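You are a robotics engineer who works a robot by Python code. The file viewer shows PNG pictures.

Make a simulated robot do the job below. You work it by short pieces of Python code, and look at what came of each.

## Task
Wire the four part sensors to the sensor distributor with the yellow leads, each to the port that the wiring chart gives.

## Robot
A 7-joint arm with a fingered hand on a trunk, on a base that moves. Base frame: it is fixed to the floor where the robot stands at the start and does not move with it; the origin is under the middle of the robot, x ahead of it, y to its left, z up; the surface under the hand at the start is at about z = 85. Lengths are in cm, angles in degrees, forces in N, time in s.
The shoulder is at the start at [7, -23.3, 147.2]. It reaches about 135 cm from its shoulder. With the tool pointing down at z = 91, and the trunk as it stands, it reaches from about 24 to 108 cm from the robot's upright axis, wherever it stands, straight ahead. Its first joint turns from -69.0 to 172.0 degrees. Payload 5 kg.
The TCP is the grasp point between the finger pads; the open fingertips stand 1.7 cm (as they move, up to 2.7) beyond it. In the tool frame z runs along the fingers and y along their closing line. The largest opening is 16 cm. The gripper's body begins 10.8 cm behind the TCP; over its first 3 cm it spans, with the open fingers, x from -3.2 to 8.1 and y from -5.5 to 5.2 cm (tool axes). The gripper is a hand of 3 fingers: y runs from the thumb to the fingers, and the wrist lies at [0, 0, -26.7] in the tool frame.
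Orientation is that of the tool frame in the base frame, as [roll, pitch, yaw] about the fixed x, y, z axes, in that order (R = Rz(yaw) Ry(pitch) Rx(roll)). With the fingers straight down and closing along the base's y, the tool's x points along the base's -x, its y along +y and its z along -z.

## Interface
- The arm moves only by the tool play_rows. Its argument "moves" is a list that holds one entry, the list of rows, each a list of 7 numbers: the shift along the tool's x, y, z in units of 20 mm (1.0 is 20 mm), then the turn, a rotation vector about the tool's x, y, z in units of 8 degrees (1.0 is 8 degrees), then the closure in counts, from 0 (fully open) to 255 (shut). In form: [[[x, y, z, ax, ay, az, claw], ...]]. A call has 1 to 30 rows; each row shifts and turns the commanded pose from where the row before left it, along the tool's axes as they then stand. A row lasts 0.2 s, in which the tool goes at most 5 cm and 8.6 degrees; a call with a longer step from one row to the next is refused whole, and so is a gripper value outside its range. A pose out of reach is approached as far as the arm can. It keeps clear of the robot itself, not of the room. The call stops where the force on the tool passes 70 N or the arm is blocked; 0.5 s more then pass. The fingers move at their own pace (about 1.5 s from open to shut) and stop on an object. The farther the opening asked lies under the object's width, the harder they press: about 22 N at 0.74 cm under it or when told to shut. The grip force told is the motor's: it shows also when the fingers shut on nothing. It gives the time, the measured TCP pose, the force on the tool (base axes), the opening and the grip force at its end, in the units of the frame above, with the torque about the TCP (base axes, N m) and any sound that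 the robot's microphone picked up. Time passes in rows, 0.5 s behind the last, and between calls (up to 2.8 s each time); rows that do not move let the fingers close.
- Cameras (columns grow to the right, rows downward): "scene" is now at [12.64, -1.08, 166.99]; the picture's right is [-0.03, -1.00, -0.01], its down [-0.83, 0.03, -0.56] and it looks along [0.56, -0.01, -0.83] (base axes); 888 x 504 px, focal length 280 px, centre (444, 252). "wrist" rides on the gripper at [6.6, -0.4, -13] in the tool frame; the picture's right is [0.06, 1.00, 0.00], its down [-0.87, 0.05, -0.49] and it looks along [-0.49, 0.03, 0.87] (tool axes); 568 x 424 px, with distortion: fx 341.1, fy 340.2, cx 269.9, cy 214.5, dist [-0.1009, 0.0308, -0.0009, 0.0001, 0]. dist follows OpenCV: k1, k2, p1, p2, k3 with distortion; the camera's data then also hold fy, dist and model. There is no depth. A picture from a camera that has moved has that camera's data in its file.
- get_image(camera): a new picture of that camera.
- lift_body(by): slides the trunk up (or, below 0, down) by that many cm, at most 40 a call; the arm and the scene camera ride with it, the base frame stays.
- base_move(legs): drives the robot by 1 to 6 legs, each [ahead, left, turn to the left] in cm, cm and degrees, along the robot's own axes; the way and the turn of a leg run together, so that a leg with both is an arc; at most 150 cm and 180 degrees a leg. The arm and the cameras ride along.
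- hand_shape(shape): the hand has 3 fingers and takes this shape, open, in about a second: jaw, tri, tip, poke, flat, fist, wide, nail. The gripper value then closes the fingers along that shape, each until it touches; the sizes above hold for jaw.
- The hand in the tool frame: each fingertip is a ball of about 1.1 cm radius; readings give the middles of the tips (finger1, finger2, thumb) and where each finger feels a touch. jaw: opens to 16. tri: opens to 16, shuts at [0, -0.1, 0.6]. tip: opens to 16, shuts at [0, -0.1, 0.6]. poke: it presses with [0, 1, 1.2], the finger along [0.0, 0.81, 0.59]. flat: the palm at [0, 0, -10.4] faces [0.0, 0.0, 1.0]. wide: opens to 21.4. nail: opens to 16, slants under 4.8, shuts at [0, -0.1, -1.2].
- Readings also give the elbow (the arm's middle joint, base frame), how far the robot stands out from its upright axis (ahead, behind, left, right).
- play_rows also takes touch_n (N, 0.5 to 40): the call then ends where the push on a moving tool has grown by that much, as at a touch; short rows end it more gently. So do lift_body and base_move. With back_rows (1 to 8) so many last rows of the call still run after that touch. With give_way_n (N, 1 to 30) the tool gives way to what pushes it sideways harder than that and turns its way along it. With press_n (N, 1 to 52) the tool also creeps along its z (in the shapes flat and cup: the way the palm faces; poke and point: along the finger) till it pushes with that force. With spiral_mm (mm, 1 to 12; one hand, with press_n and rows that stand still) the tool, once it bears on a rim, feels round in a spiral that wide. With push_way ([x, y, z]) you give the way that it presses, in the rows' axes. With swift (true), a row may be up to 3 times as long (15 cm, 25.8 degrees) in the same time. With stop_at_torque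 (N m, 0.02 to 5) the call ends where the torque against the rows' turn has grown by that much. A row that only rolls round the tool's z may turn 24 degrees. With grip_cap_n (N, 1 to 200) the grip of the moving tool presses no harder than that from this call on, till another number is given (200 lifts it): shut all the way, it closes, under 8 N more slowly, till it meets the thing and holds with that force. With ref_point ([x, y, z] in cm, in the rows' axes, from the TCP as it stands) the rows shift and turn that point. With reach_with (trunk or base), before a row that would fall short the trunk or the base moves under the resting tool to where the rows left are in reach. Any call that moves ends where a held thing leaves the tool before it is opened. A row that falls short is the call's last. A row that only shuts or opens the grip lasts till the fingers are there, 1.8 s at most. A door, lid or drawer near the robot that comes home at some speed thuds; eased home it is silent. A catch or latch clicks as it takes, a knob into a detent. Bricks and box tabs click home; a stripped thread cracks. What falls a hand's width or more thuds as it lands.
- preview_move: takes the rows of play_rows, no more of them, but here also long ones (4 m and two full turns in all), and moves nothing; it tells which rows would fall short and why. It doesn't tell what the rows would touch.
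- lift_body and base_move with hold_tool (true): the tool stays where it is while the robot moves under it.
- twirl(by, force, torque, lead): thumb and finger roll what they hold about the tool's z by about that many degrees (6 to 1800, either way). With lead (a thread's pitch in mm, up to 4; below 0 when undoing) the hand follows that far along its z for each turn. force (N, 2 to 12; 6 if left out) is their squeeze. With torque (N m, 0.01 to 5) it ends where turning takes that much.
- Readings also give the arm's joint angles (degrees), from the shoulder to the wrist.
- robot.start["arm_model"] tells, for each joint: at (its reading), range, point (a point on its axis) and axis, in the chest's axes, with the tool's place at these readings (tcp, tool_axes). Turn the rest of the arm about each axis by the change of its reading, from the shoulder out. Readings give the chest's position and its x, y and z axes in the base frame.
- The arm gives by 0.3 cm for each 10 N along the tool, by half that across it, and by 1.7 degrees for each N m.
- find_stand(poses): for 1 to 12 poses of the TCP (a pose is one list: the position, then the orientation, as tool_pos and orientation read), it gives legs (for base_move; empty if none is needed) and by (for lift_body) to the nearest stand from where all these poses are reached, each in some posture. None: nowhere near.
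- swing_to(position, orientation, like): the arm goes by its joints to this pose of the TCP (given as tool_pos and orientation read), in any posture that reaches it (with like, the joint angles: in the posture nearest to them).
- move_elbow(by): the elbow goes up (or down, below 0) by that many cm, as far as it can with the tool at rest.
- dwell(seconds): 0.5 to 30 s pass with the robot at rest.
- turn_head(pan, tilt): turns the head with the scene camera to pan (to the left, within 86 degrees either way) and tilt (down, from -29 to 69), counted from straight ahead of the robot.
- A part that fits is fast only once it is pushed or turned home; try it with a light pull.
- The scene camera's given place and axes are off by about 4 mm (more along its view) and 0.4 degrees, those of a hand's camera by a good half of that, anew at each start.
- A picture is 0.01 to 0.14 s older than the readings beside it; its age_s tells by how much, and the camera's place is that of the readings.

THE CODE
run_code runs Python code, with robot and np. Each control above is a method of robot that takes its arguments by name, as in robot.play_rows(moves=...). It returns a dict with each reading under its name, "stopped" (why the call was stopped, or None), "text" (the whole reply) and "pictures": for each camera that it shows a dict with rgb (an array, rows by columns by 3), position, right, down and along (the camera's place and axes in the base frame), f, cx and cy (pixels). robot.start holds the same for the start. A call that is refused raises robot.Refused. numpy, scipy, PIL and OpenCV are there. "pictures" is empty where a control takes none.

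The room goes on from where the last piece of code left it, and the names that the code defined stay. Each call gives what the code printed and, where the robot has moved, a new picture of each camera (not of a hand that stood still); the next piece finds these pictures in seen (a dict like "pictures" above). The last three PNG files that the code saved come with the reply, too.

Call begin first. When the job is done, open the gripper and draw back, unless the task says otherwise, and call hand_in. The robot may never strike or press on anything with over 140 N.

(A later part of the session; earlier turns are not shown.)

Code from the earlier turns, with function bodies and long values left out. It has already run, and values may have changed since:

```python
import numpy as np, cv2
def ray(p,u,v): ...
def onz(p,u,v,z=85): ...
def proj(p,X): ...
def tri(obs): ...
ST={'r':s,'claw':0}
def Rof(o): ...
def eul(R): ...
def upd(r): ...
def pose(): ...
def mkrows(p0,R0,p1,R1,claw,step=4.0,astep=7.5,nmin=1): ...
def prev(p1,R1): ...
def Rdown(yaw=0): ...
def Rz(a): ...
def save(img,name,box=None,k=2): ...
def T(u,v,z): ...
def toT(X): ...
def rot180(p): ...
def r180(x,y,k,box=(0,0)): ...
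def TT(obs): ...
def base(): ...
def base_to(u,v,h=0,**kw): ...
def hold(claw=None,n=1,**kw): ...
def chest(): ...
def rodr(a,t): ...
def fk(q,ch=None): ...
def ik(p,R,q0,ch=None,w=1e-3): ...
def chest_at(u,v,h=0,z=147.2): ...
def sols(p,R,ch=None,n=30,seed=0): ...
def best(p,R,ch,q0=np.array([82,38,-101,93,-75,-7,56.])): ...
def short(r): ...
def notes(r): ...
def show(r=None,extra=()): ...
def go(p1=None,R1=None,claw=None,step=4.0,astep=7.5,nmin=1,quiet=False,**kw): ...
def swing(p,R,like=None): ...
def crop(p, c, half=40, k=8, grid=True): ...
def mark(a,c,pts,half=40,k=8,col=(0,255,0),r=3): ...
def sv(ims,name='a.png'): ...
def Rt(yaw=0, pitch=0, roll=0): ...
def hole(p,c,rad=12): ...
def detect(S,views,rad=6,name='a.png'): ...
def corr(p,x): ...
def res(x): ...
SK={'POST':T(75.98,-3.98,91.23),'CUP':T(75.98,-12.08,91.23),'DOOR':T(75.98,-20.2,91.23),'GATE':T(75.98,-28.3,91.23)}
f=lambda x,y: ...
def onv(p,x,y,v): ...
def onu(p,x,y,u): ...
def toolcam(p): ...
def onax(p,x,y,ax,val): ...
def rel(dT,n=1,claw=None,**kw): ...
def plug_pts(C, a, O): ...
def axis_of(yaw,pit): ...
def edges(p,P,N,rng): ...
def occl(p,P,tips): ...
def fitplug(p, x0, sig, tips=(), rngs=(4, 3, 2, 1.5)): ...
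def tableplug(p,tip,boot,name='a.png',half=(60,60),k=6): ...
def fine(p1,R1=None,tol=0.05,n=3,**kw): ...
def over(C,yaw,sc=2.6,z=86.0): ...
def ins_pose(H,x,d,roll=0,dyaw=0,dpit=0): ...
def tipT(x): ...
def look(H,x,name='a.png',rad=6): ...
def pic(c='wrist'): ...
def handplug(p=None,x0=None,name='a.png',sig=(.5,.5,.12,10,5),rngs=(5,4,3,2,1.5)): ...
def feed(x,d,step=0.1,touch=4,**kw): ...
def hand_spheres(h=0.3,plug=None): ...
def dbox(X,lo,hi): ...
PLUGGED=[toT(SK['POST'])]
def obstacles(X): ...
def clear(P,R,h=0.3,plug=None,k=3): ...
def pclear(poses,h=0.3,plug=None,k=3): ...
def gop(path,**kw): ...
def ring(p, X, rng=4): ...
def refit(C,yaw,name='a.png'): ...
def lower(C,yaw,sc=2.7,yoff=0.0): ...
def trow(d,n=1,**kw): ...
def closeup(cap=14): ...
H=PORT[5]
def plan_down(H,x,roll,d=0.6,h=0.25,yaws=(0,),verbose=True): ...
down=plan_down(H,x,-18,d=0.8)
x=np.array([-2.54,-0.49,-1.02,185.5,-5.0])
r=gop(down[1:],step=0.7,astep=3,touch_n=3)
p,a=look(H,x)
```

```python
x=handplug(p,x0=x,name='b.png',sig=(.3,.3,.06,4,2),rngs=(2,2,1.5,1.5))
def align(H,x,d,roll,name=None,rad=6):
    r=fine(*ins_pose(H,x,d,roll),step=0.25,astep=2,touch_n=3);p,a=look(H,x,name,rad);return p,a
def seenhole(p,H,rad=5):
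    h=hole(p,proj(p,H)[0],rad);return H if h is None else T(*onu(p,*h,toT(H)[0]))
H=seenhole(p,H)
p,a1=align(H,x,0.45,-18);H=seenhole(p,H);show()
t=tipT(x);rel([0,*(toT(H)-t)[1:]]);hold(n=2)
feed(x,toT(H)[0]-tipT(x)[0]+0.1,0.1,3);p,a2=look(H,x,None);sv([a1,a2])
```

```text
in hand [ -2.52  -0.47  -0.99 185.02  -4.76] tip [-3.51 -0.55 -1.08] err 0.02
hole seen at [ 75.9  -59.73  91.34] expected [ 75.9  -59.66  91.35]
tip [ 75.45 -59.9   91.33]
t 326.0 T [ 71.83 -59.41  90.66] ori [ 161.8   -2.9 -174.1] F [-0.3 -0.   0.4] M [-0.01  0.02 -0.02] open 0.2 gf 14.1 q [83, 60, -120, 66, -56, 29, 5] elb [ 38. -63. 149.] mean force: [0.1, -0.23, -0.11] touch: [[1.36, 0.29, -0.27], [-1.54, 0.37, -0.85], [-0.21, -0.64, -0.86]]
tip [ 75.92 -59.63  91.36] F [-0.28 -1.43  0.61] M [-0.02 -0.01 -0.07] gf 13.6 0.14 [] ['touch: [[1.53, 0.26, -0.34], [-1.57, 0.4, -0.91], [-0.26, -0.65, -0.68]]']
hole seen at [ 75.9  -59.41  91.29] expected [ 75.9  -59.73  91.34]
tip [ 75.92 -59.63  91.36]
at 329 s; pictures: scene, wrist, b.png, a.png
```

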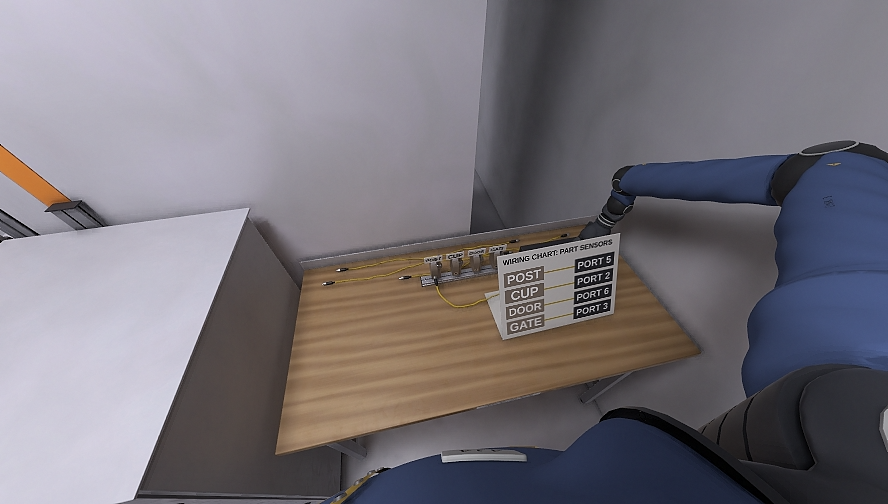

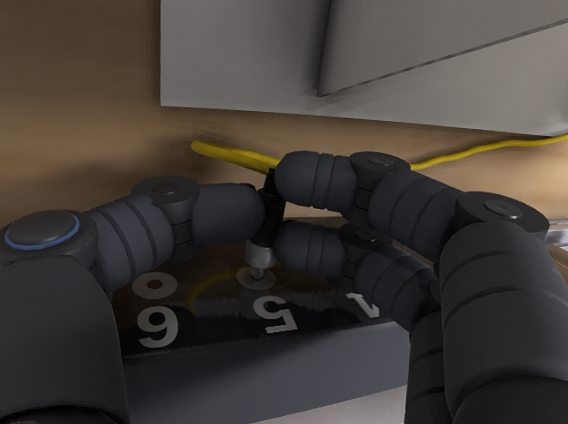

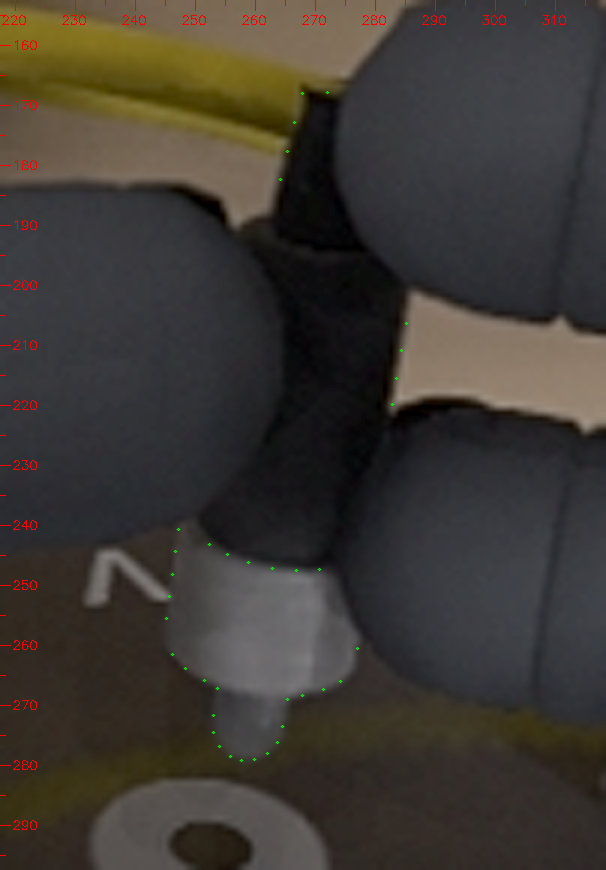

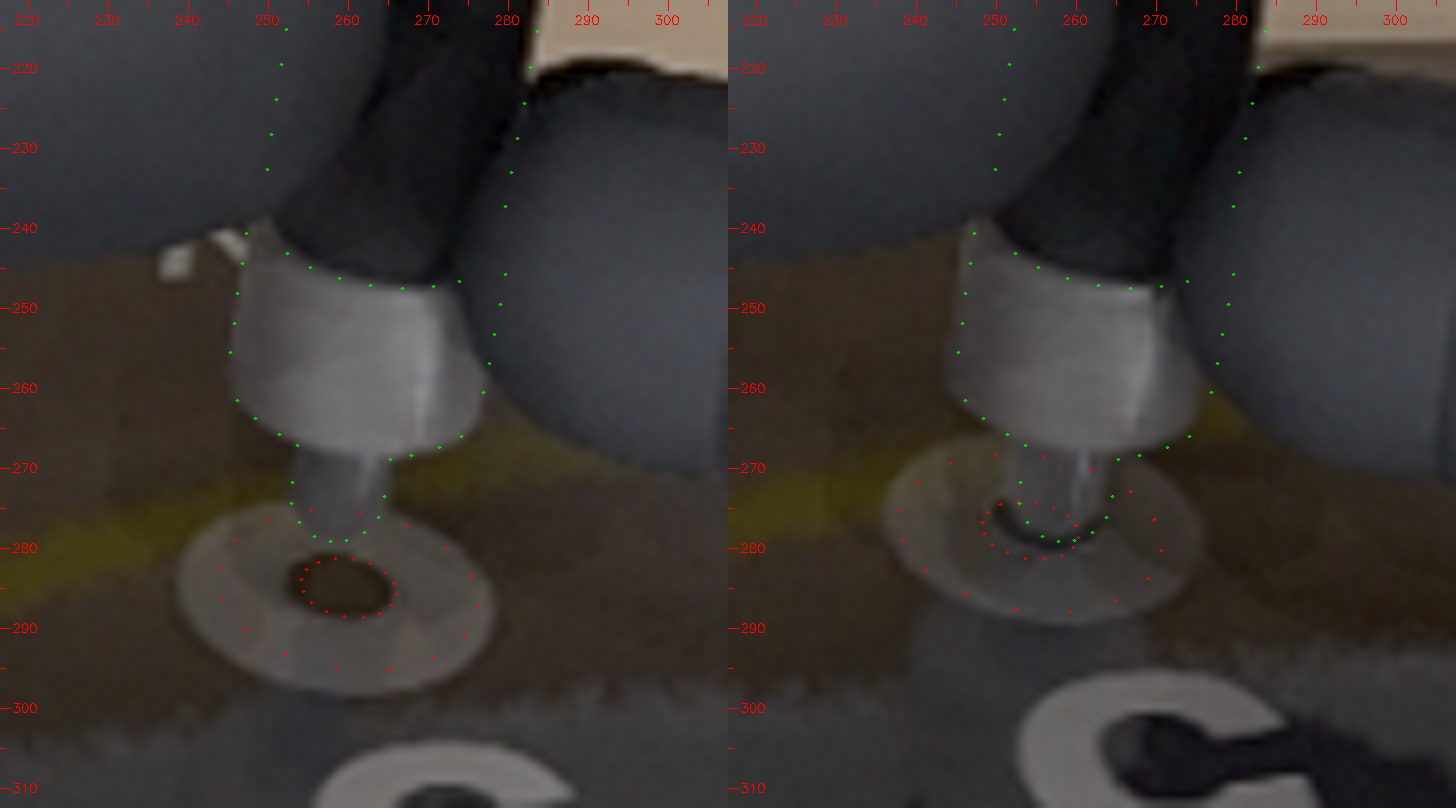

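```python
def mf(r=None): return toT((r or ST['r'])['mean force'])
def pushin(H,x,fmax=17,nmax=8,step=0.2):
    ims=[];snap=False
    for i in range(nmax):
        m=mf();lat=np.clip(np.where(abs(m[1:])>0.8,m[1:]*0.03,0),-.08,.08)
        r=rel([step,*lat],3);nt=[l for l in notes(r) if not l.startswith('touch')]
        r=hold(n=3);nt+=[l for l in notes(r) if not l.startswith(('touch','mean'))]
        m=mf();print('tip',tipT(x),'F',m,'gf',r['gripper_force'],r['opening'],r.get('touch'),nt)
        p=pic();ims.append(crop(p,(262,245),(35,50),4,False))
        if any('snap' in l or 'click' in l for l in nt): snap=True;break
        if -m[0]>fmax or np.linalg.norm(m[1:])>6 or r['stopped']: break
    sv(ims[-5:]);return snap
ok=pushin(H,x)
```

```text
tip [ 76.11 -59.76  91.37] F [-2.77 -0.27  0.76] gf 13.8 0.14 [[1.39, 0.27, -0.26], [-1.58, 0.39, -0.84], [-0.23, -0.68, -0.62]] []
tip [ 76.17 -59.75  91.31] F [-5.2  -0.28  0.53] gf 14.1 0.14 [[1.5, 0.32, -0.26], [-1.64, 0.52, -0.93], [-0.23, -0.65, -0.7]] []
tip [ 76.35 -59.8   91.28] F [-7.99  0.39  1.65] gf 14.1 0.14 [[1.53, 0.32, -0.29], [-1.55, 0.39, -0.83], [-0.22, -0.6, -0.75]] []
tip [ 76.37 -59.63  91.22] F [-10.6   -0.1    1.16] gf 13.7 0.13 [[1.52, 0.27, -0.31], [-1.68, 0.38, -0.87], [-0.18, -0.58, -0.64]] []
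tip [ 76.76 -59.84  91.42] F [-8.67  0.97  1.68] gf 14.4 0.13 [[1.3, 0.28, -0.28], [-1.64, 0.46, -0.8], [-0.22, -0.51, -0.61]] []
tip [ 76.91 -59.81  91.38] F [-8.98 -0.23  0.11] gf 14.4 0.13 [[1.4, 0.34, -0.28], [-1.59, 0.43, -0.79], [-0.24, -0.6, -0.59]] ['heard: snap']
at 338 s; pictures: scene, wrist, a.png
```

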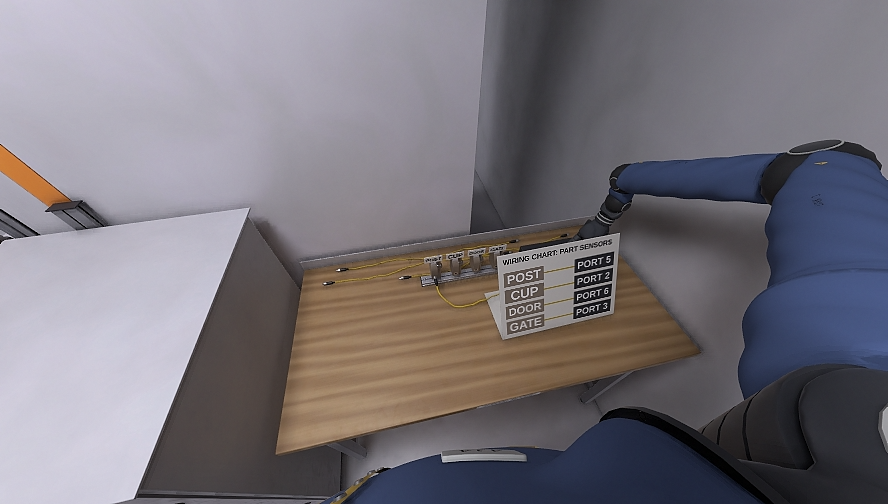

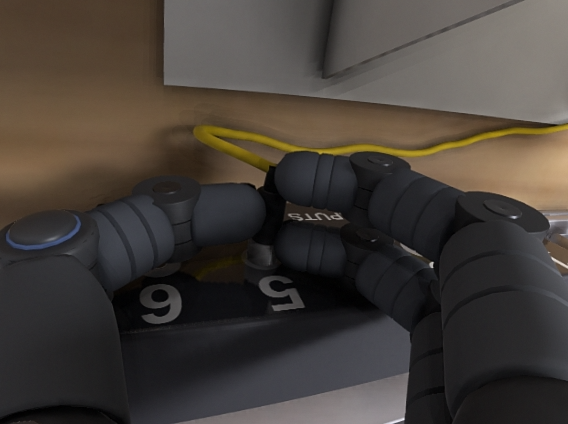

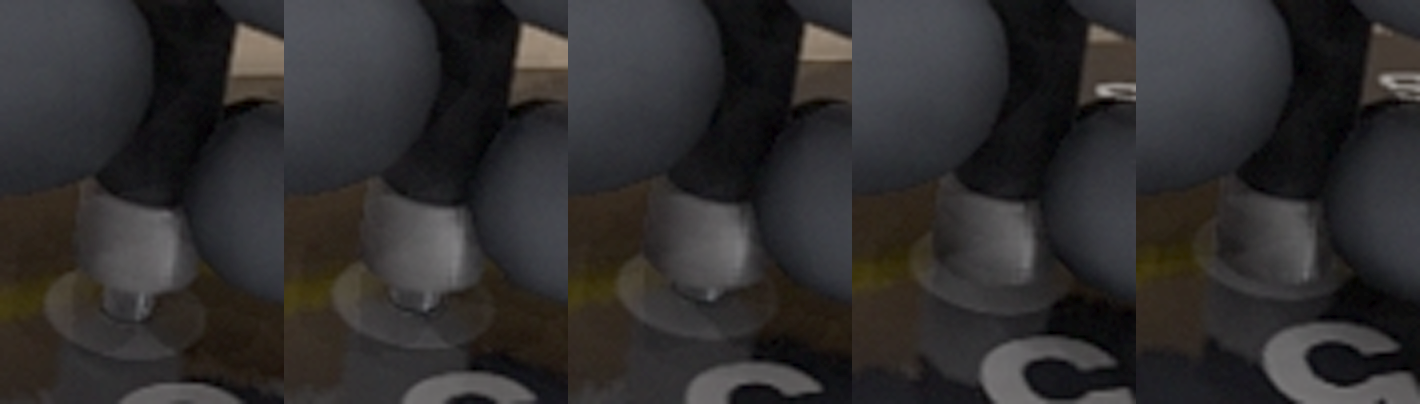

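```python
def seat_test(x):
    r=rel([0.1,0,0],2);r=hold(n=3);print('seat',tipT(x),mf(),[l for l in notes(r) if not l.startswith(('touch','mean'))])
    for i in range(10):
        m=mf()
        if m[0]>2.5: break
        r=rel([-0.2 if m[0]<-6 else -0.08,0,0],2);nt=[l for l in notes(r) if not l.startswith(('touch','mean'))];r=hold(n=3);print('pull',tipT(x),mf(),nt)
    for i in range(4):
        r=rel([0.12,0,0],2);r=hold(n=3)
        if mf()[0]<-1.5: break
    print('rest',tipT(x),mf())
seat_test(x)
def release(claw=217):
    r=hold(claw);r=hold(n=2);show()
    r=rel([-0.4,0,0],2,touch_n=4)
    if not r['stopped']: r=trow([0,0,-2.4],6,touch_n=4)
    show()
release()
PLUGGED.append(toT(H))
print(pclear([pose()]+down[::-1][2:],1.1))
```

```text
seat [ 76.92 -59.82  91.39] [-11.26   0.37   0.48] []
pull [ 76.81 -59.71  91.46] [-7.12 -1.   -0.05] []
pull [ 77.04 -59.82  91.56] [-1.21 -2.66 -1.47] []
pull [ 77.03 -59.81  91.55] [-0.58 -3.41 -0.46] []
pull [ 77.02 -59.82  91.54] [ 1.97 -2.5  -0.69] []
pull [ 76.86 -59.73  91.5 ] [ 4.96 -2.95 -0.86] []
rest [ 76.93 -59.71  91.57] [-1.84 -0.91  1.32]
t 350.1 T [ 73.27 -59.24  90.79] ori [ 161.7   -2.9 -174.1] F [ 0.3 -0.4  0.1] M [-0.01  0.01  0.03] open 2.39 gf 0.1 q [82, 58, -120, 63, -56, 30, 4] elb [ 39. -62. 149.] mean force: [-0.31, 0.16, 0.01]
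t 352.5 T [ 73.15 -59.9   93.01] ori [ 161.7   -2.9 -174.2] F [-0.8 -1.1 -0.3] M [ 0.04 -0.    0.01] open 2.39 gf 0.1 q [84, 60, -120, 64, -58, 30, 3] elb [ 38. -63. 150.]
[(0.35, 'dist', 'f2'), (1.55, 'plug-60', 'th'), (2.02, 'chart', 'cam')]
at 353 s; pictures: scene, wrist
```

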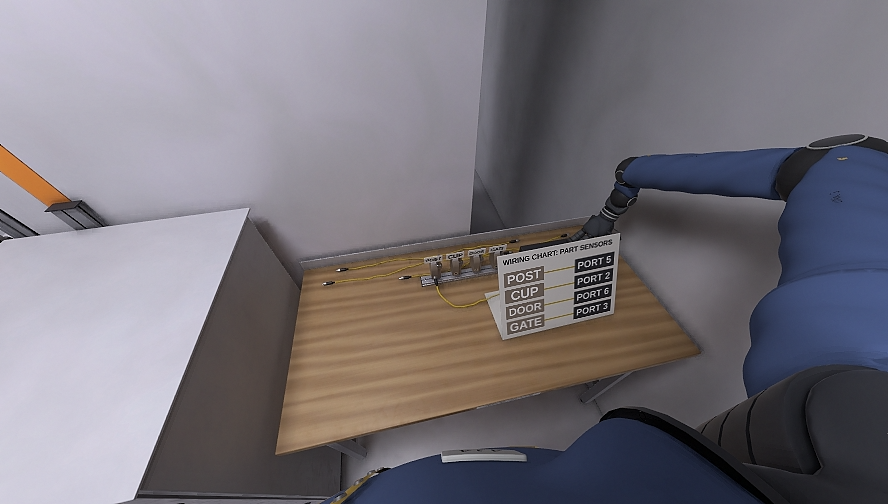

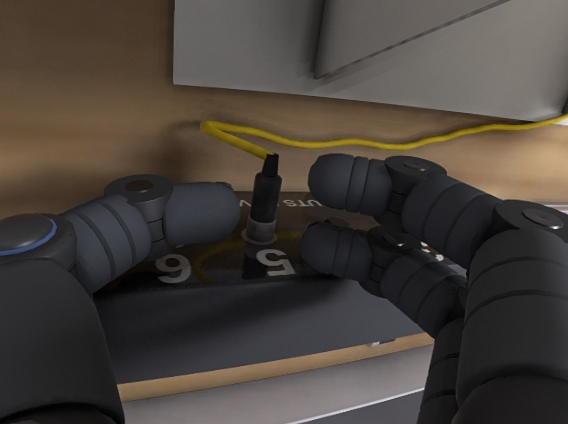

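```python
def out_of_corridor(down):
    path=[(P+T(1.0,0,0),R) for P,R in down[::-1][3:]]
    print(pclear([pose()]+path,1.1))
    r=gop(path,step=1,astep=4,touch_n=4);show()
    v=toT(pose()[0])[1]
    if not r['stopped']: r=go(T(74,v+3,118),Rt(0))
out_of_corridor(down)
path=[(T(76,-20,118),Rt(30)),(T(82,6,112),Rt(90))]
print(pclear([pose()]+path,1.1));r=gop(path);show();hold(n=2);p=pic();save(rot180(p),'a.png',k=2)
```

```text
[(0.35, 'dist', 'f2'), (1.76, 'plug-60', 'th'), (2.27, 'chart', 'cam')]
t 362.0 T [ 71.73 -59.17 108.63] ori [ 160.5  -12.2 -173.1] F [ 0.1 -0.5 -0.2] M [-0.   -0.01 -0.05] open 2.39 gf 0.0 q [104, 57, -133, 67, -75, 38, 2] elb [ 40. -62. 160.]
t 363.5 T [ 73.86 -56.21 118.04] ori [-179.7    0.3  179.9] F [ 0.1 -0.1  0.4] M [-0.02 -0.   -0.01] open 2.39 gf 0.1 q [115, 64, -128, 91, -75, 10, 25] elb [ 33. -66. 165.]
[(5.92, 'back', 'th'), (7.63, 'chart', 'f1'), (9.83, 'gus-56', 'cam')]
t 368.8 T [ 82.18   5.82 111.84] ori [179.8  -0.5 -90. ] F [-0.1  0.4 -0.1] M [-0.06 -0.04 -0.01] open 2.39 gf 0.1 q [105, 14, -122, 90, -62, 14, -15] elb [ 61. -27. 167.]
at 370 s; pictures: scene, wrist, a.png
```

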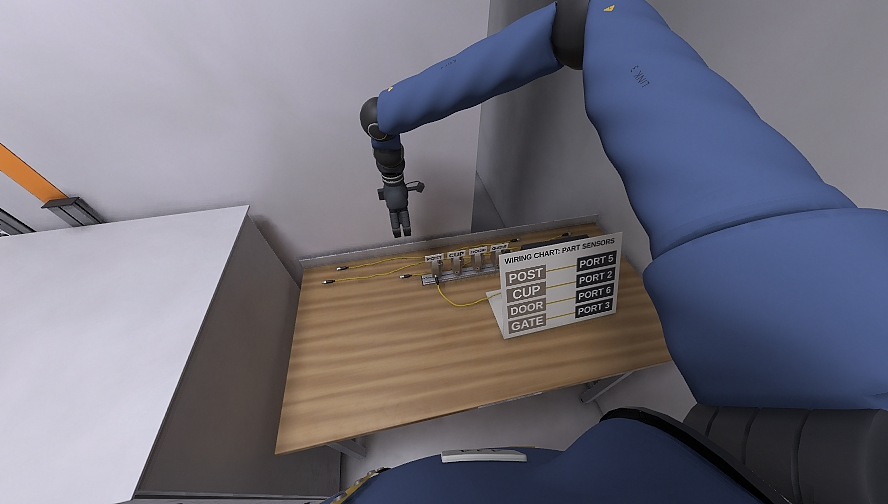

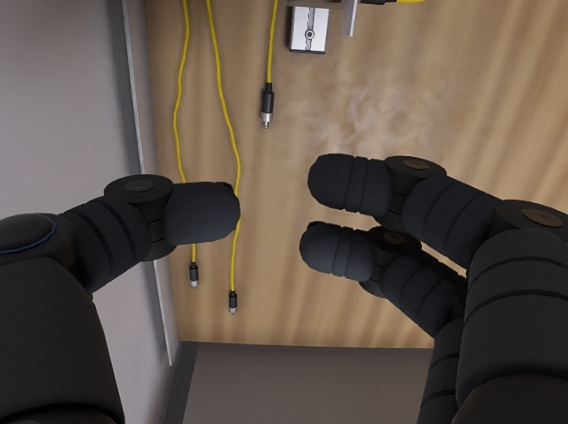

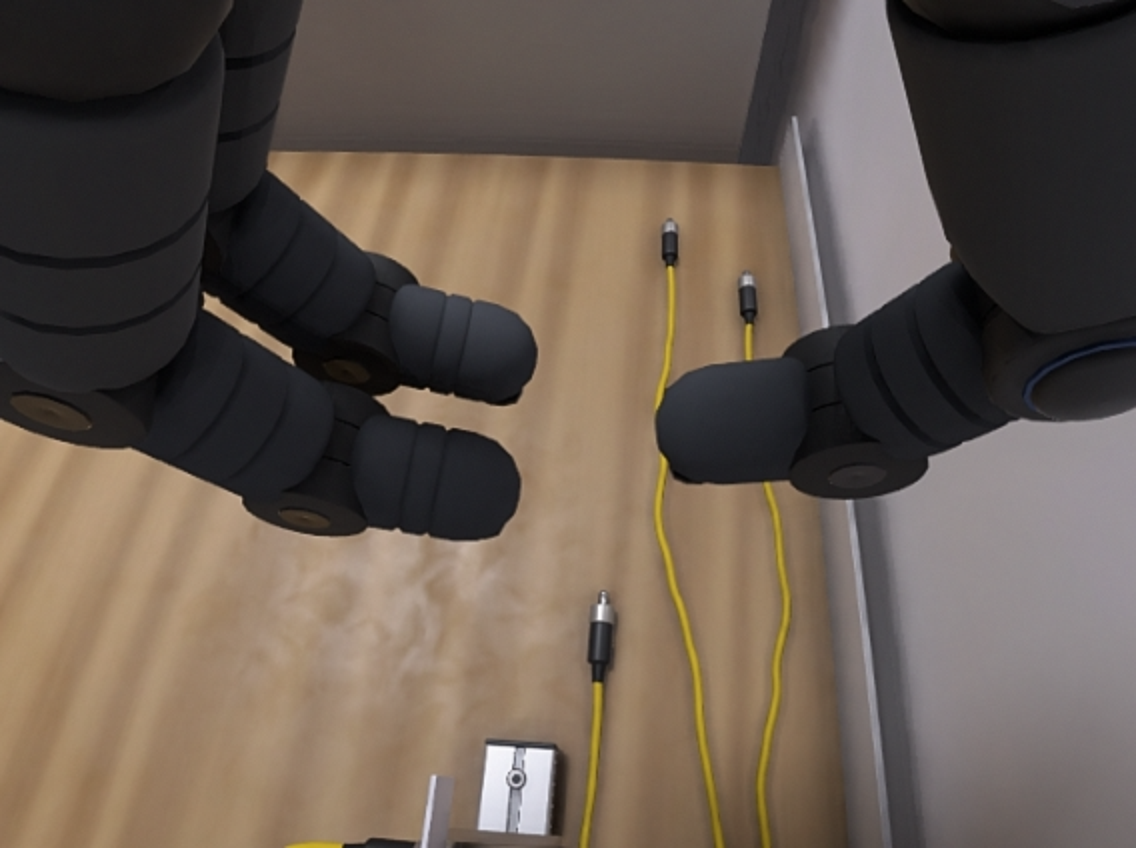

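```python
C4,y4=tableplug(p,(266,128),(268.5,82),None)
C3,y3=tableplug(p,(233,314),(232.5,291),None)
C2,y2=tableplug(p,(194.5,288),(193,262),None)
print('lip',toT(onz(p,179,341,85)),toT(onz(p,143,0,85)),onu(p,170,366,95.5))
for C,yw in((C4,y4),(C3,y3),(C2,y2)):
    g=C-2.7*axis_of(yw,0);print(clear(T(g[0],g[1],84.9),Rt(yw),1.3,k=4))
    for b in((0,7),(0,16),(2,18)):
        m,q,e=best(T(g[0],g[1],84.9),Rt(yw),chest_at(*b,0,154));print('   ',b,round(m),q.round())
for yw,pt,rl in[(120,0,0),(120,30,0),(90,30,0),(90,45,0),(45,40,0),(0,45,0),(90,30,20),(90,30,-20)]:
    m,q,e=best(T(38,30,144),Rt(yw,pt,rl),chest_at(0,16,0,154),np.array([120,0,-110,110,-70,10,20.]));print(yw,pt,rl,round(m),q.round(),None if e is None else e.round())
```

```text
plug collar [82.23  8.86 85.66] yaw 89.8 err 0.21 len 5.16
plug collar [86.1  39.13 85.66] yaw 89.6 err 0.14 len 4.97
plug collar [91.86 33.88 85.66] yaw 89.6 err 0.19 len 5.02
lip [95.56 48.17 85.  ] [95.51 -2.87 85.  ] [95.5  46.56 91.29]
[(0.04, 'table', 'f1'), (1.35, 'POST', 'cam'), (2.48, 'rail', 'f1'), (4.04, 'lip', 'th')]
    (0, 7) 27 [  81.   11. -120.   71.  -57.    2.  -27.]
    (0, 16) 27 [  81.   19. -120.   75.  -57.    0.  -31.]
    (2, 18) 28 [  81.   21. -119.   79.  -56.   -2.  -31.]
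[(0.04, 'table', 'f1'), (0.19, 'lip', 'th'), (1.69, 'back', 'th'), (5.67, 'cab', 'blk')]
    (0, 7) 2 [ 51. -21. -29.  27. -47. -76. -99.]
    (0, 16) 11 [ 68. -12. -92.  32. -73. -13. -47.]
    (2, 18) 16 [  73.   -7. -106.   46.  -68.   -3.  -35.]
[(-4.08, 'back', 'th'), (-1.95, 'lip', 'th'), (0.04, 'table', 'f1'), (10.92, 'cab', 'blk')]
    (0, 7) -17 [  73.  -28. -164.   16.  -38.   50.   -9.]
    (0, 16) 8 [  76.  -15. -130.   29.  -58.   23.  -34.]
    (2, 18) 15 [  72.   -8. -104.   35.  -69.   -1.  -45.]
120 0 0 13 [127.   8. -85. 131. -71.  33.  10.] [ 52. -11. 188.]
120 30 0 8 [117.  27. -88. 136. -47.  27.   7.] [ 53. -29. 178.]
90 30 0 0 [122.  26. -87. 144. -50.  12.  42.] [ 51. -28. 182.]
90 45 0 -4 [ 149.   24. -131.  148.   -0.   -1.   31.] [ 36. -27. 198.]
45 40 0 -9 [ 171.    2. -119.  153.  -17.  -15.  101.] [ 17.  -6. 209.]
0 45 0 -1 [170. -13. -95. 145. -54.   9. 160.] [ 16.  10. 207.]
90 30 20 -7 [ 171.    5. -126.  151.   -8.   -8.   55.] [ 18.  -8. 209.]
90 30 -20 10 [ 90.  23. -60. 134. -74.  27.  28.] [ 60. -26. 156.]
at 370 s; pictures: none, as the robot has not moved
```

```python
r=base_to(1,18,0);show()
g=C3-2.7*axis_of(y3,0)
path=[(T(g[0]-2,g[1]-2,100),Rt(y3)),(T(g[0]-0.5,g[1],92),Rt(y3))]
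print(pclear([pose()]+path,1.1));r=gop(path,claw=215,step=2.5);hold(n=2);show()
C,yaw,a=refit(C3,y3)
```

```text
base (array([ 1.02, 17.57]), -0.40000000000000036) None
t 372.1 T [ 83.02  15.93 111.95] ori [179.8  -0.2 -90.4] F [ 0.   1.2 -0.1] M [ 0.01 -0.    0.02] open 2.39 gf 0.0 q [105, 15, -122, 90, -62, 14, -15] elb [ 62. -17. 167.]
[(2.35, 'back', 'th'), (4.42, 'lip', 'th'), (5.67, 'cab', 'blk')]
t 376.3 T [85.63 36.62 91.84] ori [-179.6    0.4  -90.4] F [-0.5 -0.1  1.1] M [ 0.02 -0.02  0.  ] open 2.48 gf 0.1 q [86, -8, -123, 58, -59, 12, -18] elb [ 63.   5. 148.] mean force: [-0.46, -0.32, -0.1]
plug [85.95 38.71 85.65] 90.1 err 0.13 in tool [-2.25 -0.39  6.2 ]
at 376 s; pictures: scene, wrist, a.png
```

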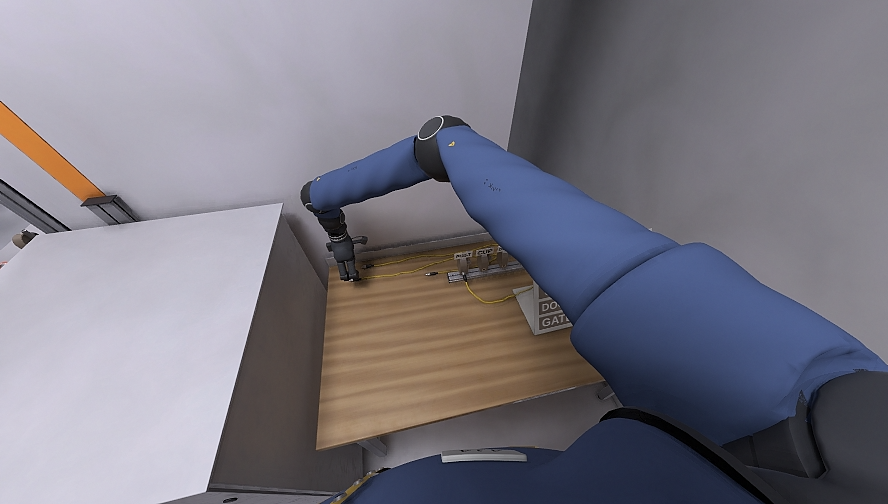

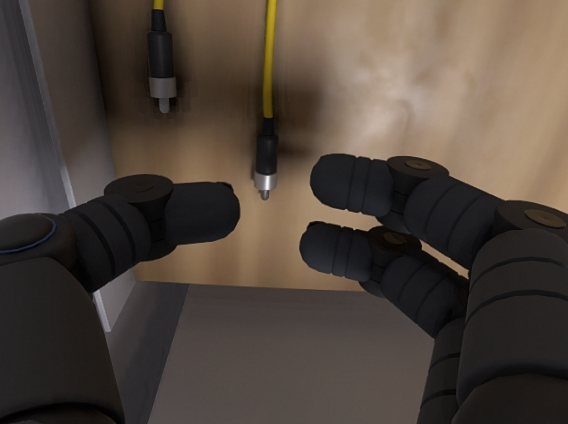

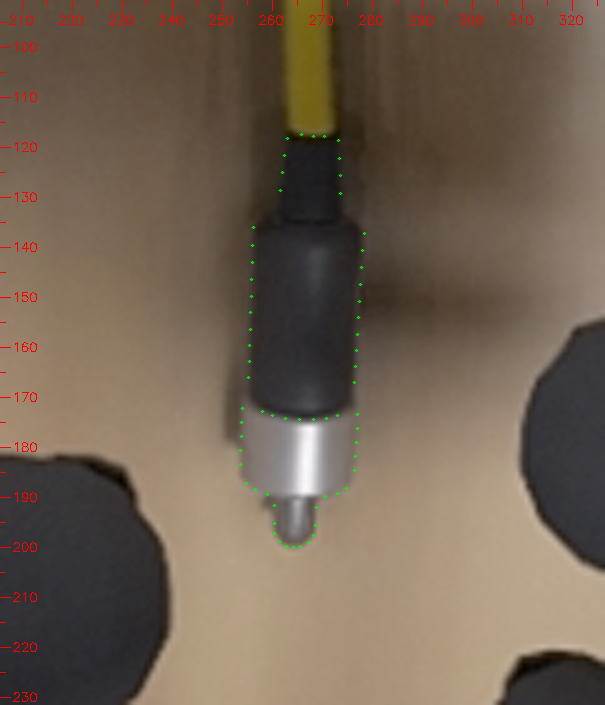

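```python
C,yaw=lower(C,yaw,2.6,0.15)
P,R=pose();ct=R.T@(T(*C)-P)
if -2.7<ct[0]<-2.35 and abs(ct[1]+0.15)<0.3 and not ST['r']['stopped']:
    x=closeup()
```

```text
plug [85.95 38.9  85.67] 89.7 err 0.23 in tool [-2.97 -0.33  0.44]
t 384.1 T [85.95 36.28 85.14] ori [-179.8   -0.5  -90.4] F [ 0.6  0.7 -0.5] M [ 0.    0.01 -0.01] open 2.48 gf 0.1 q [79, -10, -123, 49, -59, 10, -24] elb [ 61.   8. 142.] mean force: [-0.11, 0.0, 0.12]
t 385.9 T [85.91 36.29 84.83] ori [-179.8   -0.5  -90.4] F [-1.3  0.4  2.5] M [-0.02  0.05  0.  ] open 2.54 gf 0.0 q [79, -11, -123, 49, -59, 11, -24] elb [ 61.   8. 142.] mean force: [-0.62, 0.13, 2.95] touch: [[1.16, 1.92, -0.01], [-1.74, 1.94, -0.16], [0.05, -2.48, -0.09]]
plug [86.04 38.84 85.71] 89.9 err 0.24 in tool [-2.67 -0.21 -0.82]
t 389.1 T [85.9  36.27 84.84] ori [-179.8   -0.5  -90.4] F [-0.4  1.2  1.5] M [0.   0.04 0.02] open 0.41 gf 14.2 q [79, -11, -123, 49, -59, 10, -24] elb [ 61.   8. 142.] mean force: [-0.57, -0.1, 1.88] touch: [[1.54, 0.3, -0.92], [-1.61, 0.63, -0.72], [-0.11, -0.57, -0.99]]
fingertips [[1.54, 1.06, -1.24], [-1.53, 1.32, -1.21], [0.04, -1.47, -1.41]]
t 391.2 T [85.78 36.3  87.76] ori [-179.7   -0.5  -90.4] F [ 0.4 -0.1  0.1] M [ 0.   -0.02 -0.02] open 0.4 gf 13.7 q [81, -9, -122, 52, -60, 10, -23] elb [ 62.   6. 144.] mean force: [-0.38, -0.21, -0.57] touch: [[1.46, 0.32, -0.83], [-1.67, 0.48, -0.98], [-0.07, -0.61, -1.03]]
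fingertips [[1.54, 1.06, -1.24], [-1.53, 1.32, -1.21], [0.04, -1.47, -1.41]]
in hand [ -2.64  -0.34  -0.9  183.09  -0.58] tip [-3.64 -0.39 -0.91] err 0.18
at 391 s; pictures: scene, wrist, a.png
```

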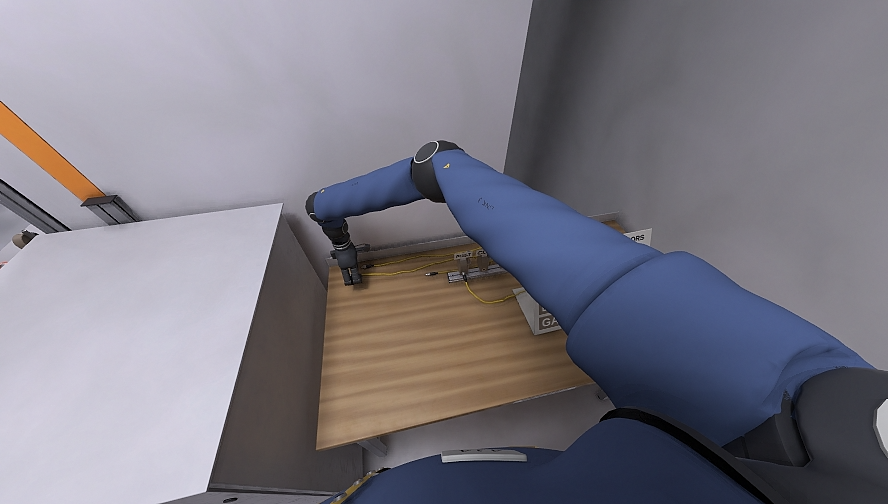

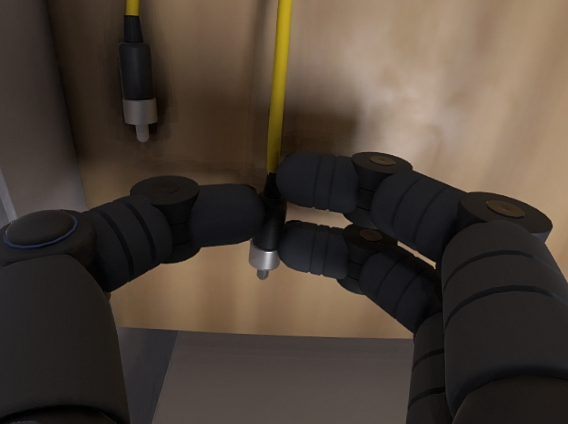

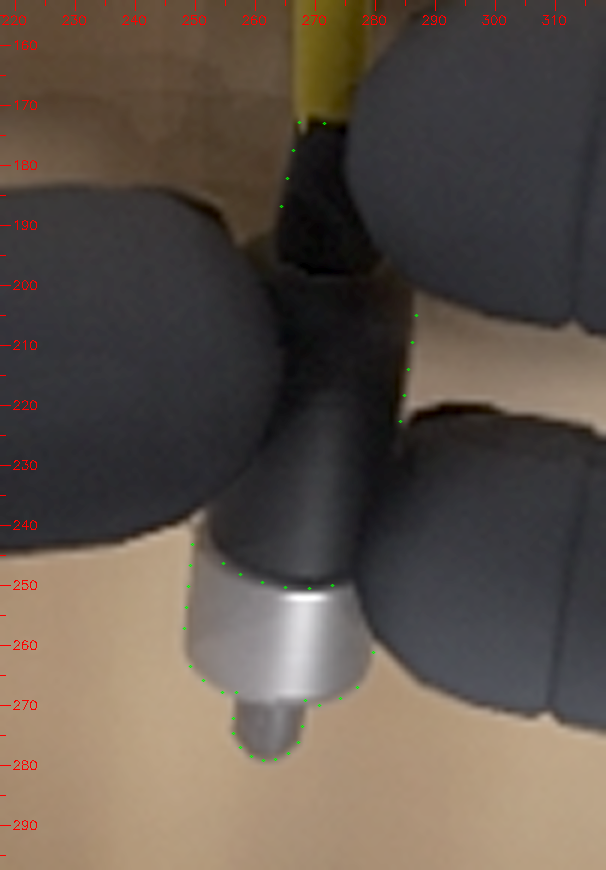

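```python
def chk(path,q=None,h=.25,plug=None):
    q=np.array(ST['r']['joint angles']) if q is None else q
    for P,R in path:
        m,q,e=best(P,R,chest(),q);print('  ',toT(P).round(),round(m),q.round(),None if e is None else e.round())
    print(pclear([pose()]+path,h,plug))
chk([(T(82,37,100),Rt(90,10,5)),(T(78,37,120),Rt(90,25,15)),(T(76,38,135),Rt(90,35,20)),(T(74,46,141),Rt(90,40,20)),(T(55,40,143),Rt(105,25,5)),(T(42,34,142),Rt(120,10,0))],plug=x)
```

```text
[ 82.  37. 100.] 27 [  89.    4. -112.   79.  -57.    0.  -14.] [ 65.  -6. 151.]
   [ 78.  37. 120.] 38 [ 102.   17. -109.  105.  -46.   -7.    0.] [ 62. -18. 165.]
   [ 76.  38. 135.] 31 [102.  23. -94. 113. -53. -11.   5.] [ 60. -24. 165.]
   [ 74.  46. 141.] 33 [105.  17. -92. 111. -51. -11.  12.] [ 61. -18. 169.]
   [ 55.  40. 143.] 24 [113.  18. -88. 120. -60.  17.   9.] [ 59. -18. 176.]
   [ 42.  34. 142.] 14 [118.  12. -84. 130. -70.  27.   7.] [ 58. -13. 181.]
[(2.44, 'lip', 'th'), (2.85, 'back', 'th'), (2.88, 'table', 'f2')]
at 391 s; pictures: none, as the robot has not moved
```

```python
r=upd(robot.turn_head(pan=0,tilt=45))
r=gop([(T(82,37,100),Rt(90,10,5)),(T(78,37,120),Rt(90,25,15)),(T(76,38,135),Rt(90,35,20)),(T(74,46,141),Rt(90,40,20))],step=1.5,astep=4,touch_n=4);hold(n=3);show()
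x=handplug(x0=x,rngs=(3,2,2,1.5),name='b.png')
ps=pic('scene');save(ps,'a.png',box=(280,100,680,400),k=3)
```

```text
t 419.3 T [ 74.18  45.82 141.01] ori [-160.1   39.8  -90.1] F [ 0.3 -0.3 -0.4] M [ 0.03  0.04 -0.04] open 0.27 gf 10.2 q [106, 16, -92, 110, -51, -10, 12] elb [ 60. -18. 169.] mean force: [0.0, -0.37, -0.33] touch: [[1.38, 0.26, -0.32], [-1.63, 0.53, -1.07], [-0.12, -0.66, -0.91]]
in hand [ -2.62  -0.4   -0.98 184.13  -1.59] tip [-3.61 -0.48 -1.  ] err 0.24
at 420 s; pictures: scene, wrist, b.png, a.png
```

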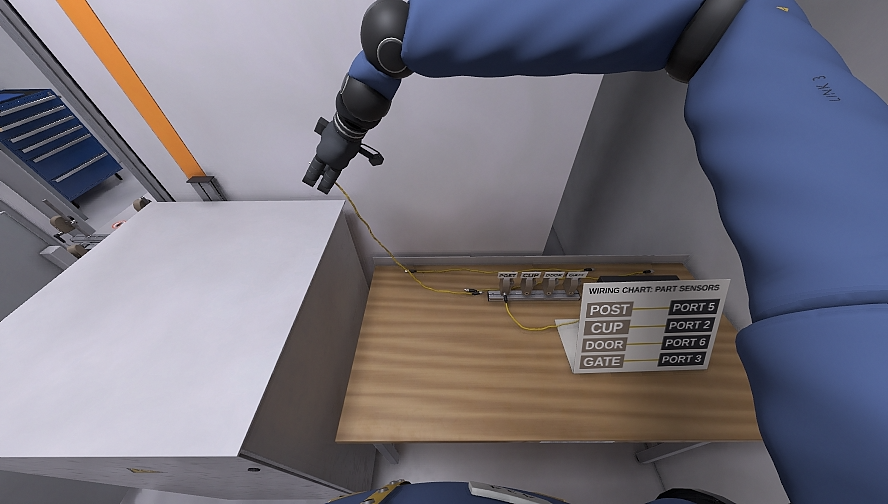

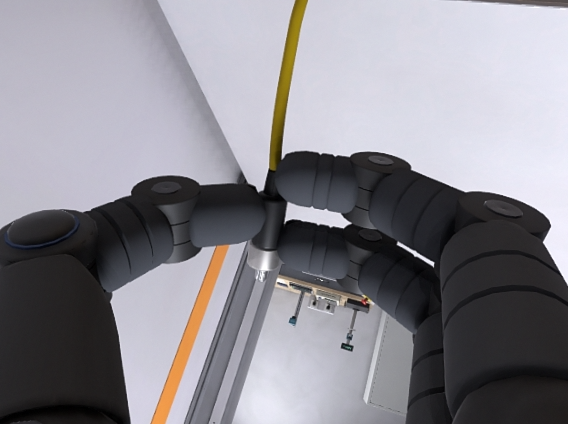

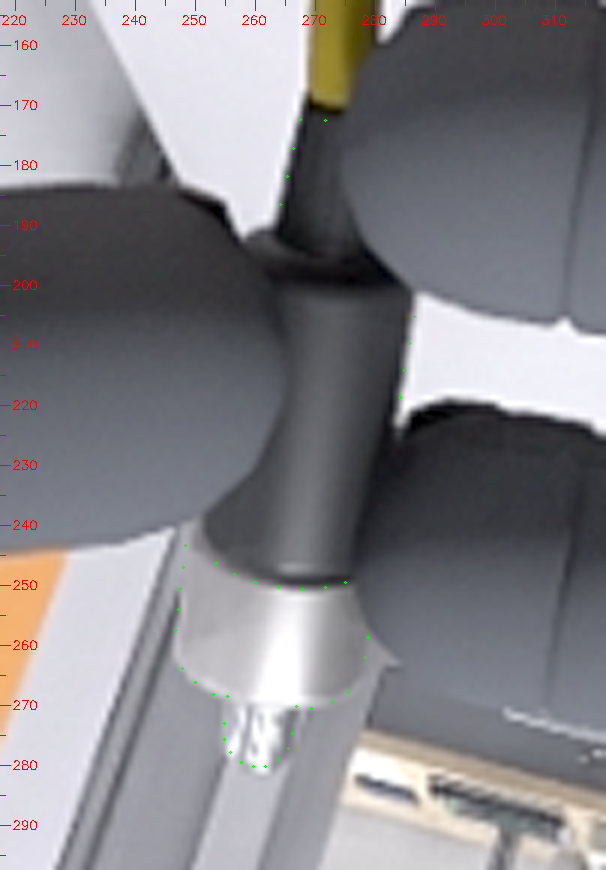

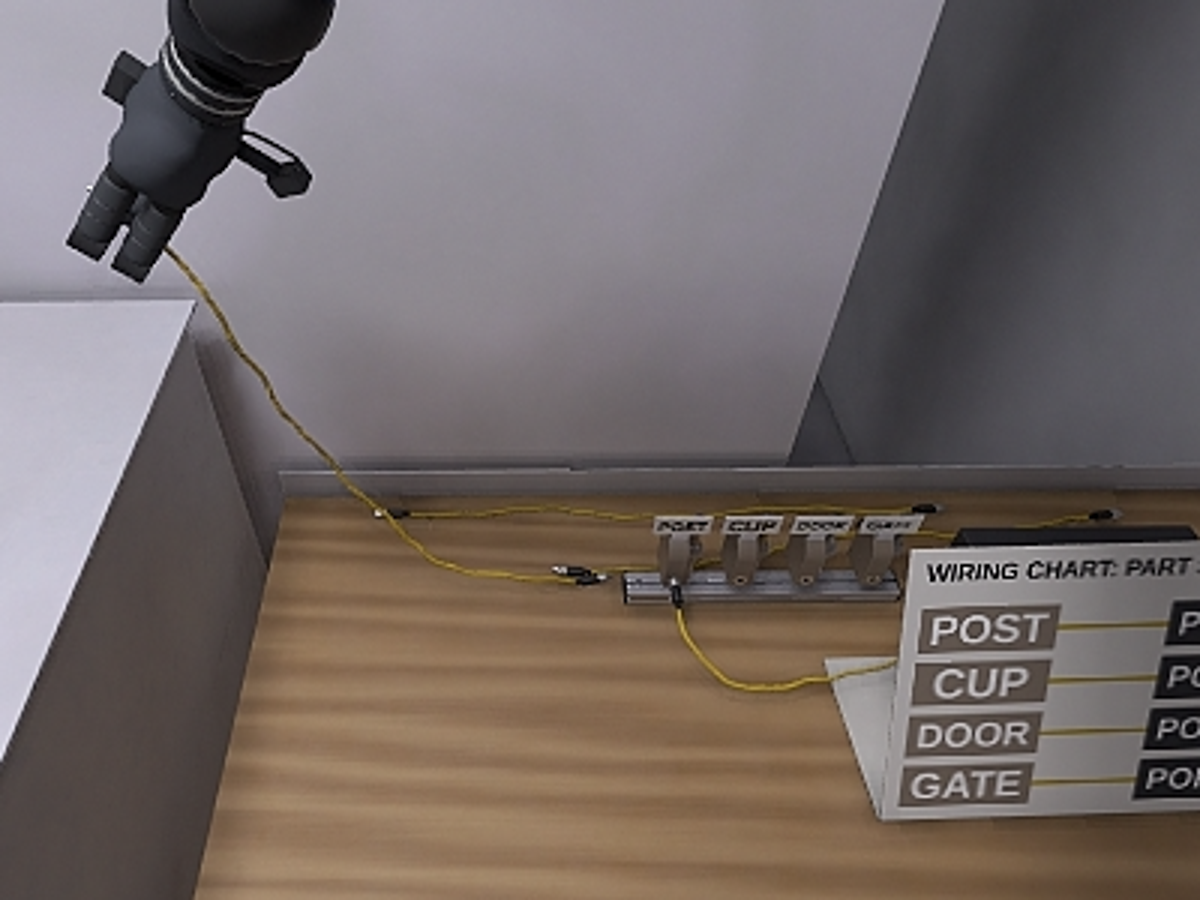

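```python
r=gop([(T(55,42,143),Rt(105,28,5)),(T(41,34,144),Rt(120,15,0))],step=1.5,astep=4,touch_n=4);hold(n=3);show()
ps=pic('scene');save(ps,'a.png',box=(280,150,680,450),k=3)
```

```text
t 436.5 T [ 40.72  33.96 144.07] ori [179.6  14.8 -59.8] F [0.6 0.7 0. ] M [ 0.03 -0.02 -0.03] open 0.27 gf 10.2 q [120, 14, -83, 129, -64, 30, 8] elb [ 55. -16. 181.] mean force: [-0.01, -0.06, -0.67] touch: [[1.35, 0.34, -0.28], [-1.54, 0.48, -1.05], [-0.21, -0.53, -0.79]]
at 437 s; pictures: scene, wrist, a.png
```

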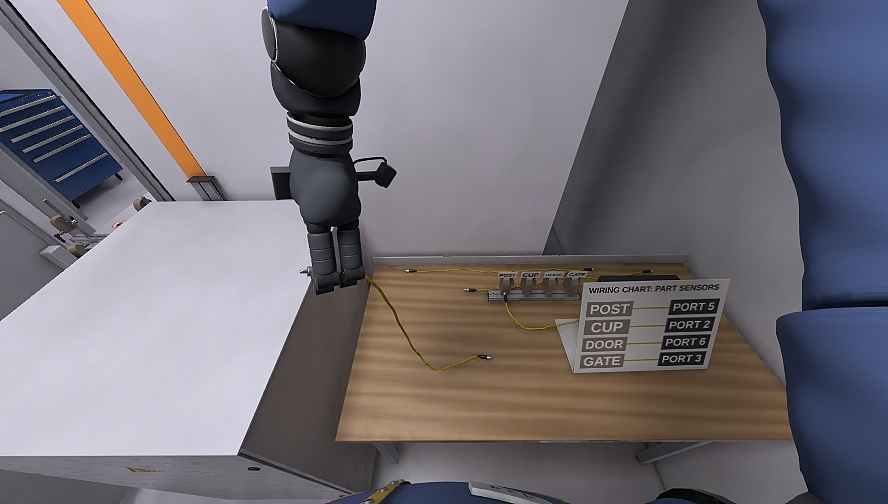

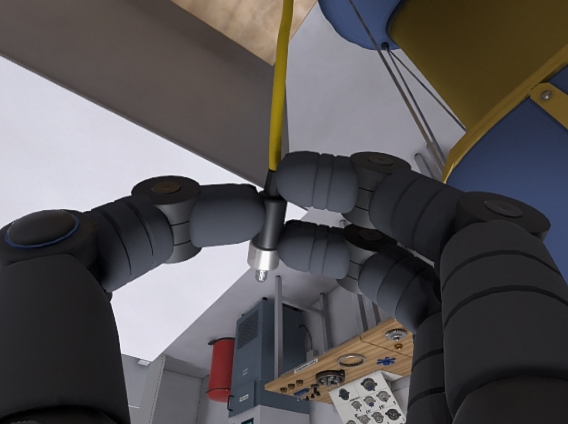

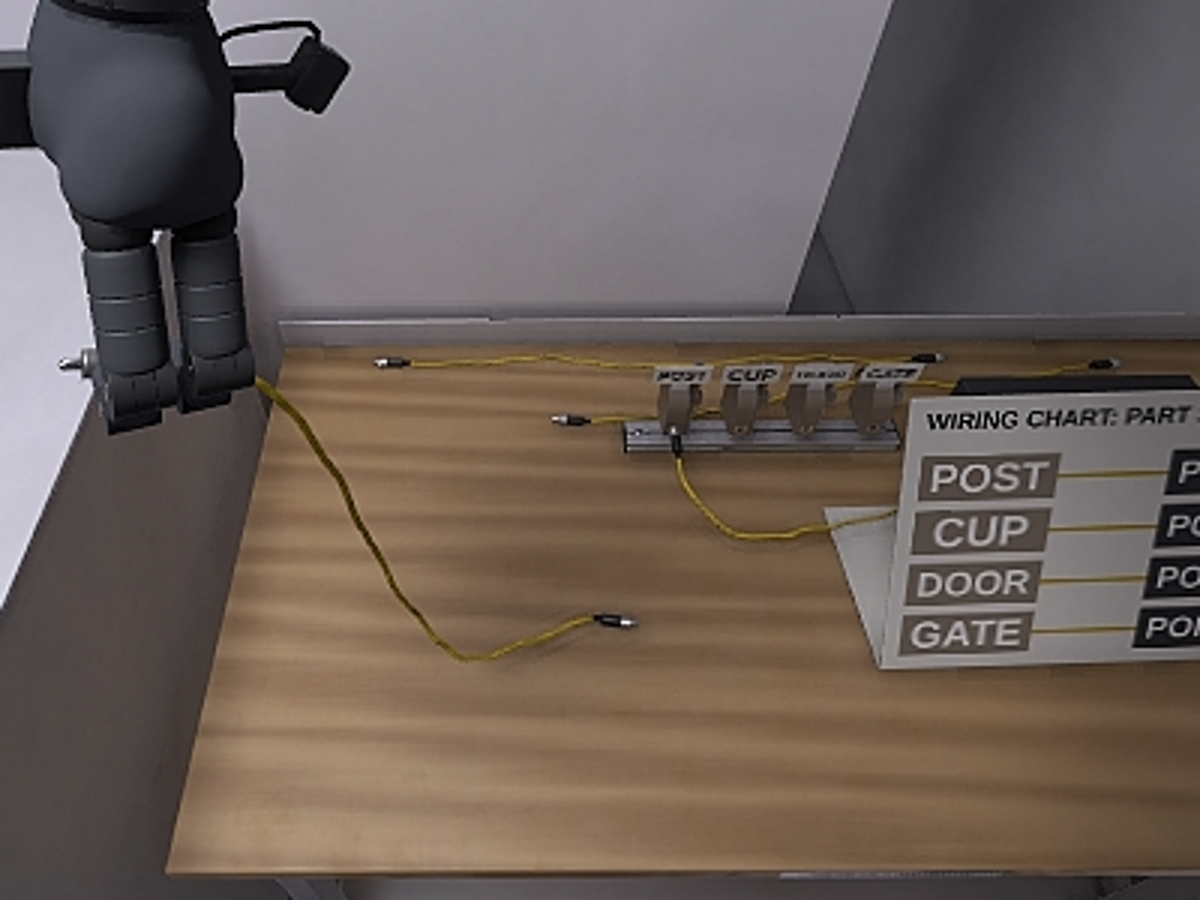

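```python
H=SK['DOOR']
path=[(T(52,34,128),Rt(80,10,0)),(T(65,20,112),Rt(20,0,0)),(T(68,-5,104),Rt(-10,0,0)),(T(70,-15,99),Rt(0,-4,0))]
print(pclear([pose()]+path,.25,x))
r=gop(path,step=1.5,astep=5);hold(n=3);show()
x=handplug(x0=x,rngs=(3,2,2,1.5),name='b.png')
```

```text
[(3.62, 'CUP', 'pin'), (3.82, 'DOOR', 'pin'), (3.94, 'chart', 'palm')]
t 452.0 T [ 70.12 -14.98  98.68] ori [-180.    -3.9 -180. ] F [ 0.1 -0.1  0.3] M [-0.01 -0.03 -0.03] open 0.19 gf 13.3 q [96, 45, -124, 104, -62, 0, 57] elb [ 50. -43. 156.] mean force: [-0.44, -0.24, -0.3] touch: [[1.44, 0.22, -0.16], [-1.63, 0.55, -0.91], [-0.24, -0.54, -0.7]]
in hand [ -2.67  -0.41  -0.99 184.4   -6.63] tip [-3.66 -0.48 -1.11] err 0.2
at 453 s; pictures: scene, wrist, b.png
```

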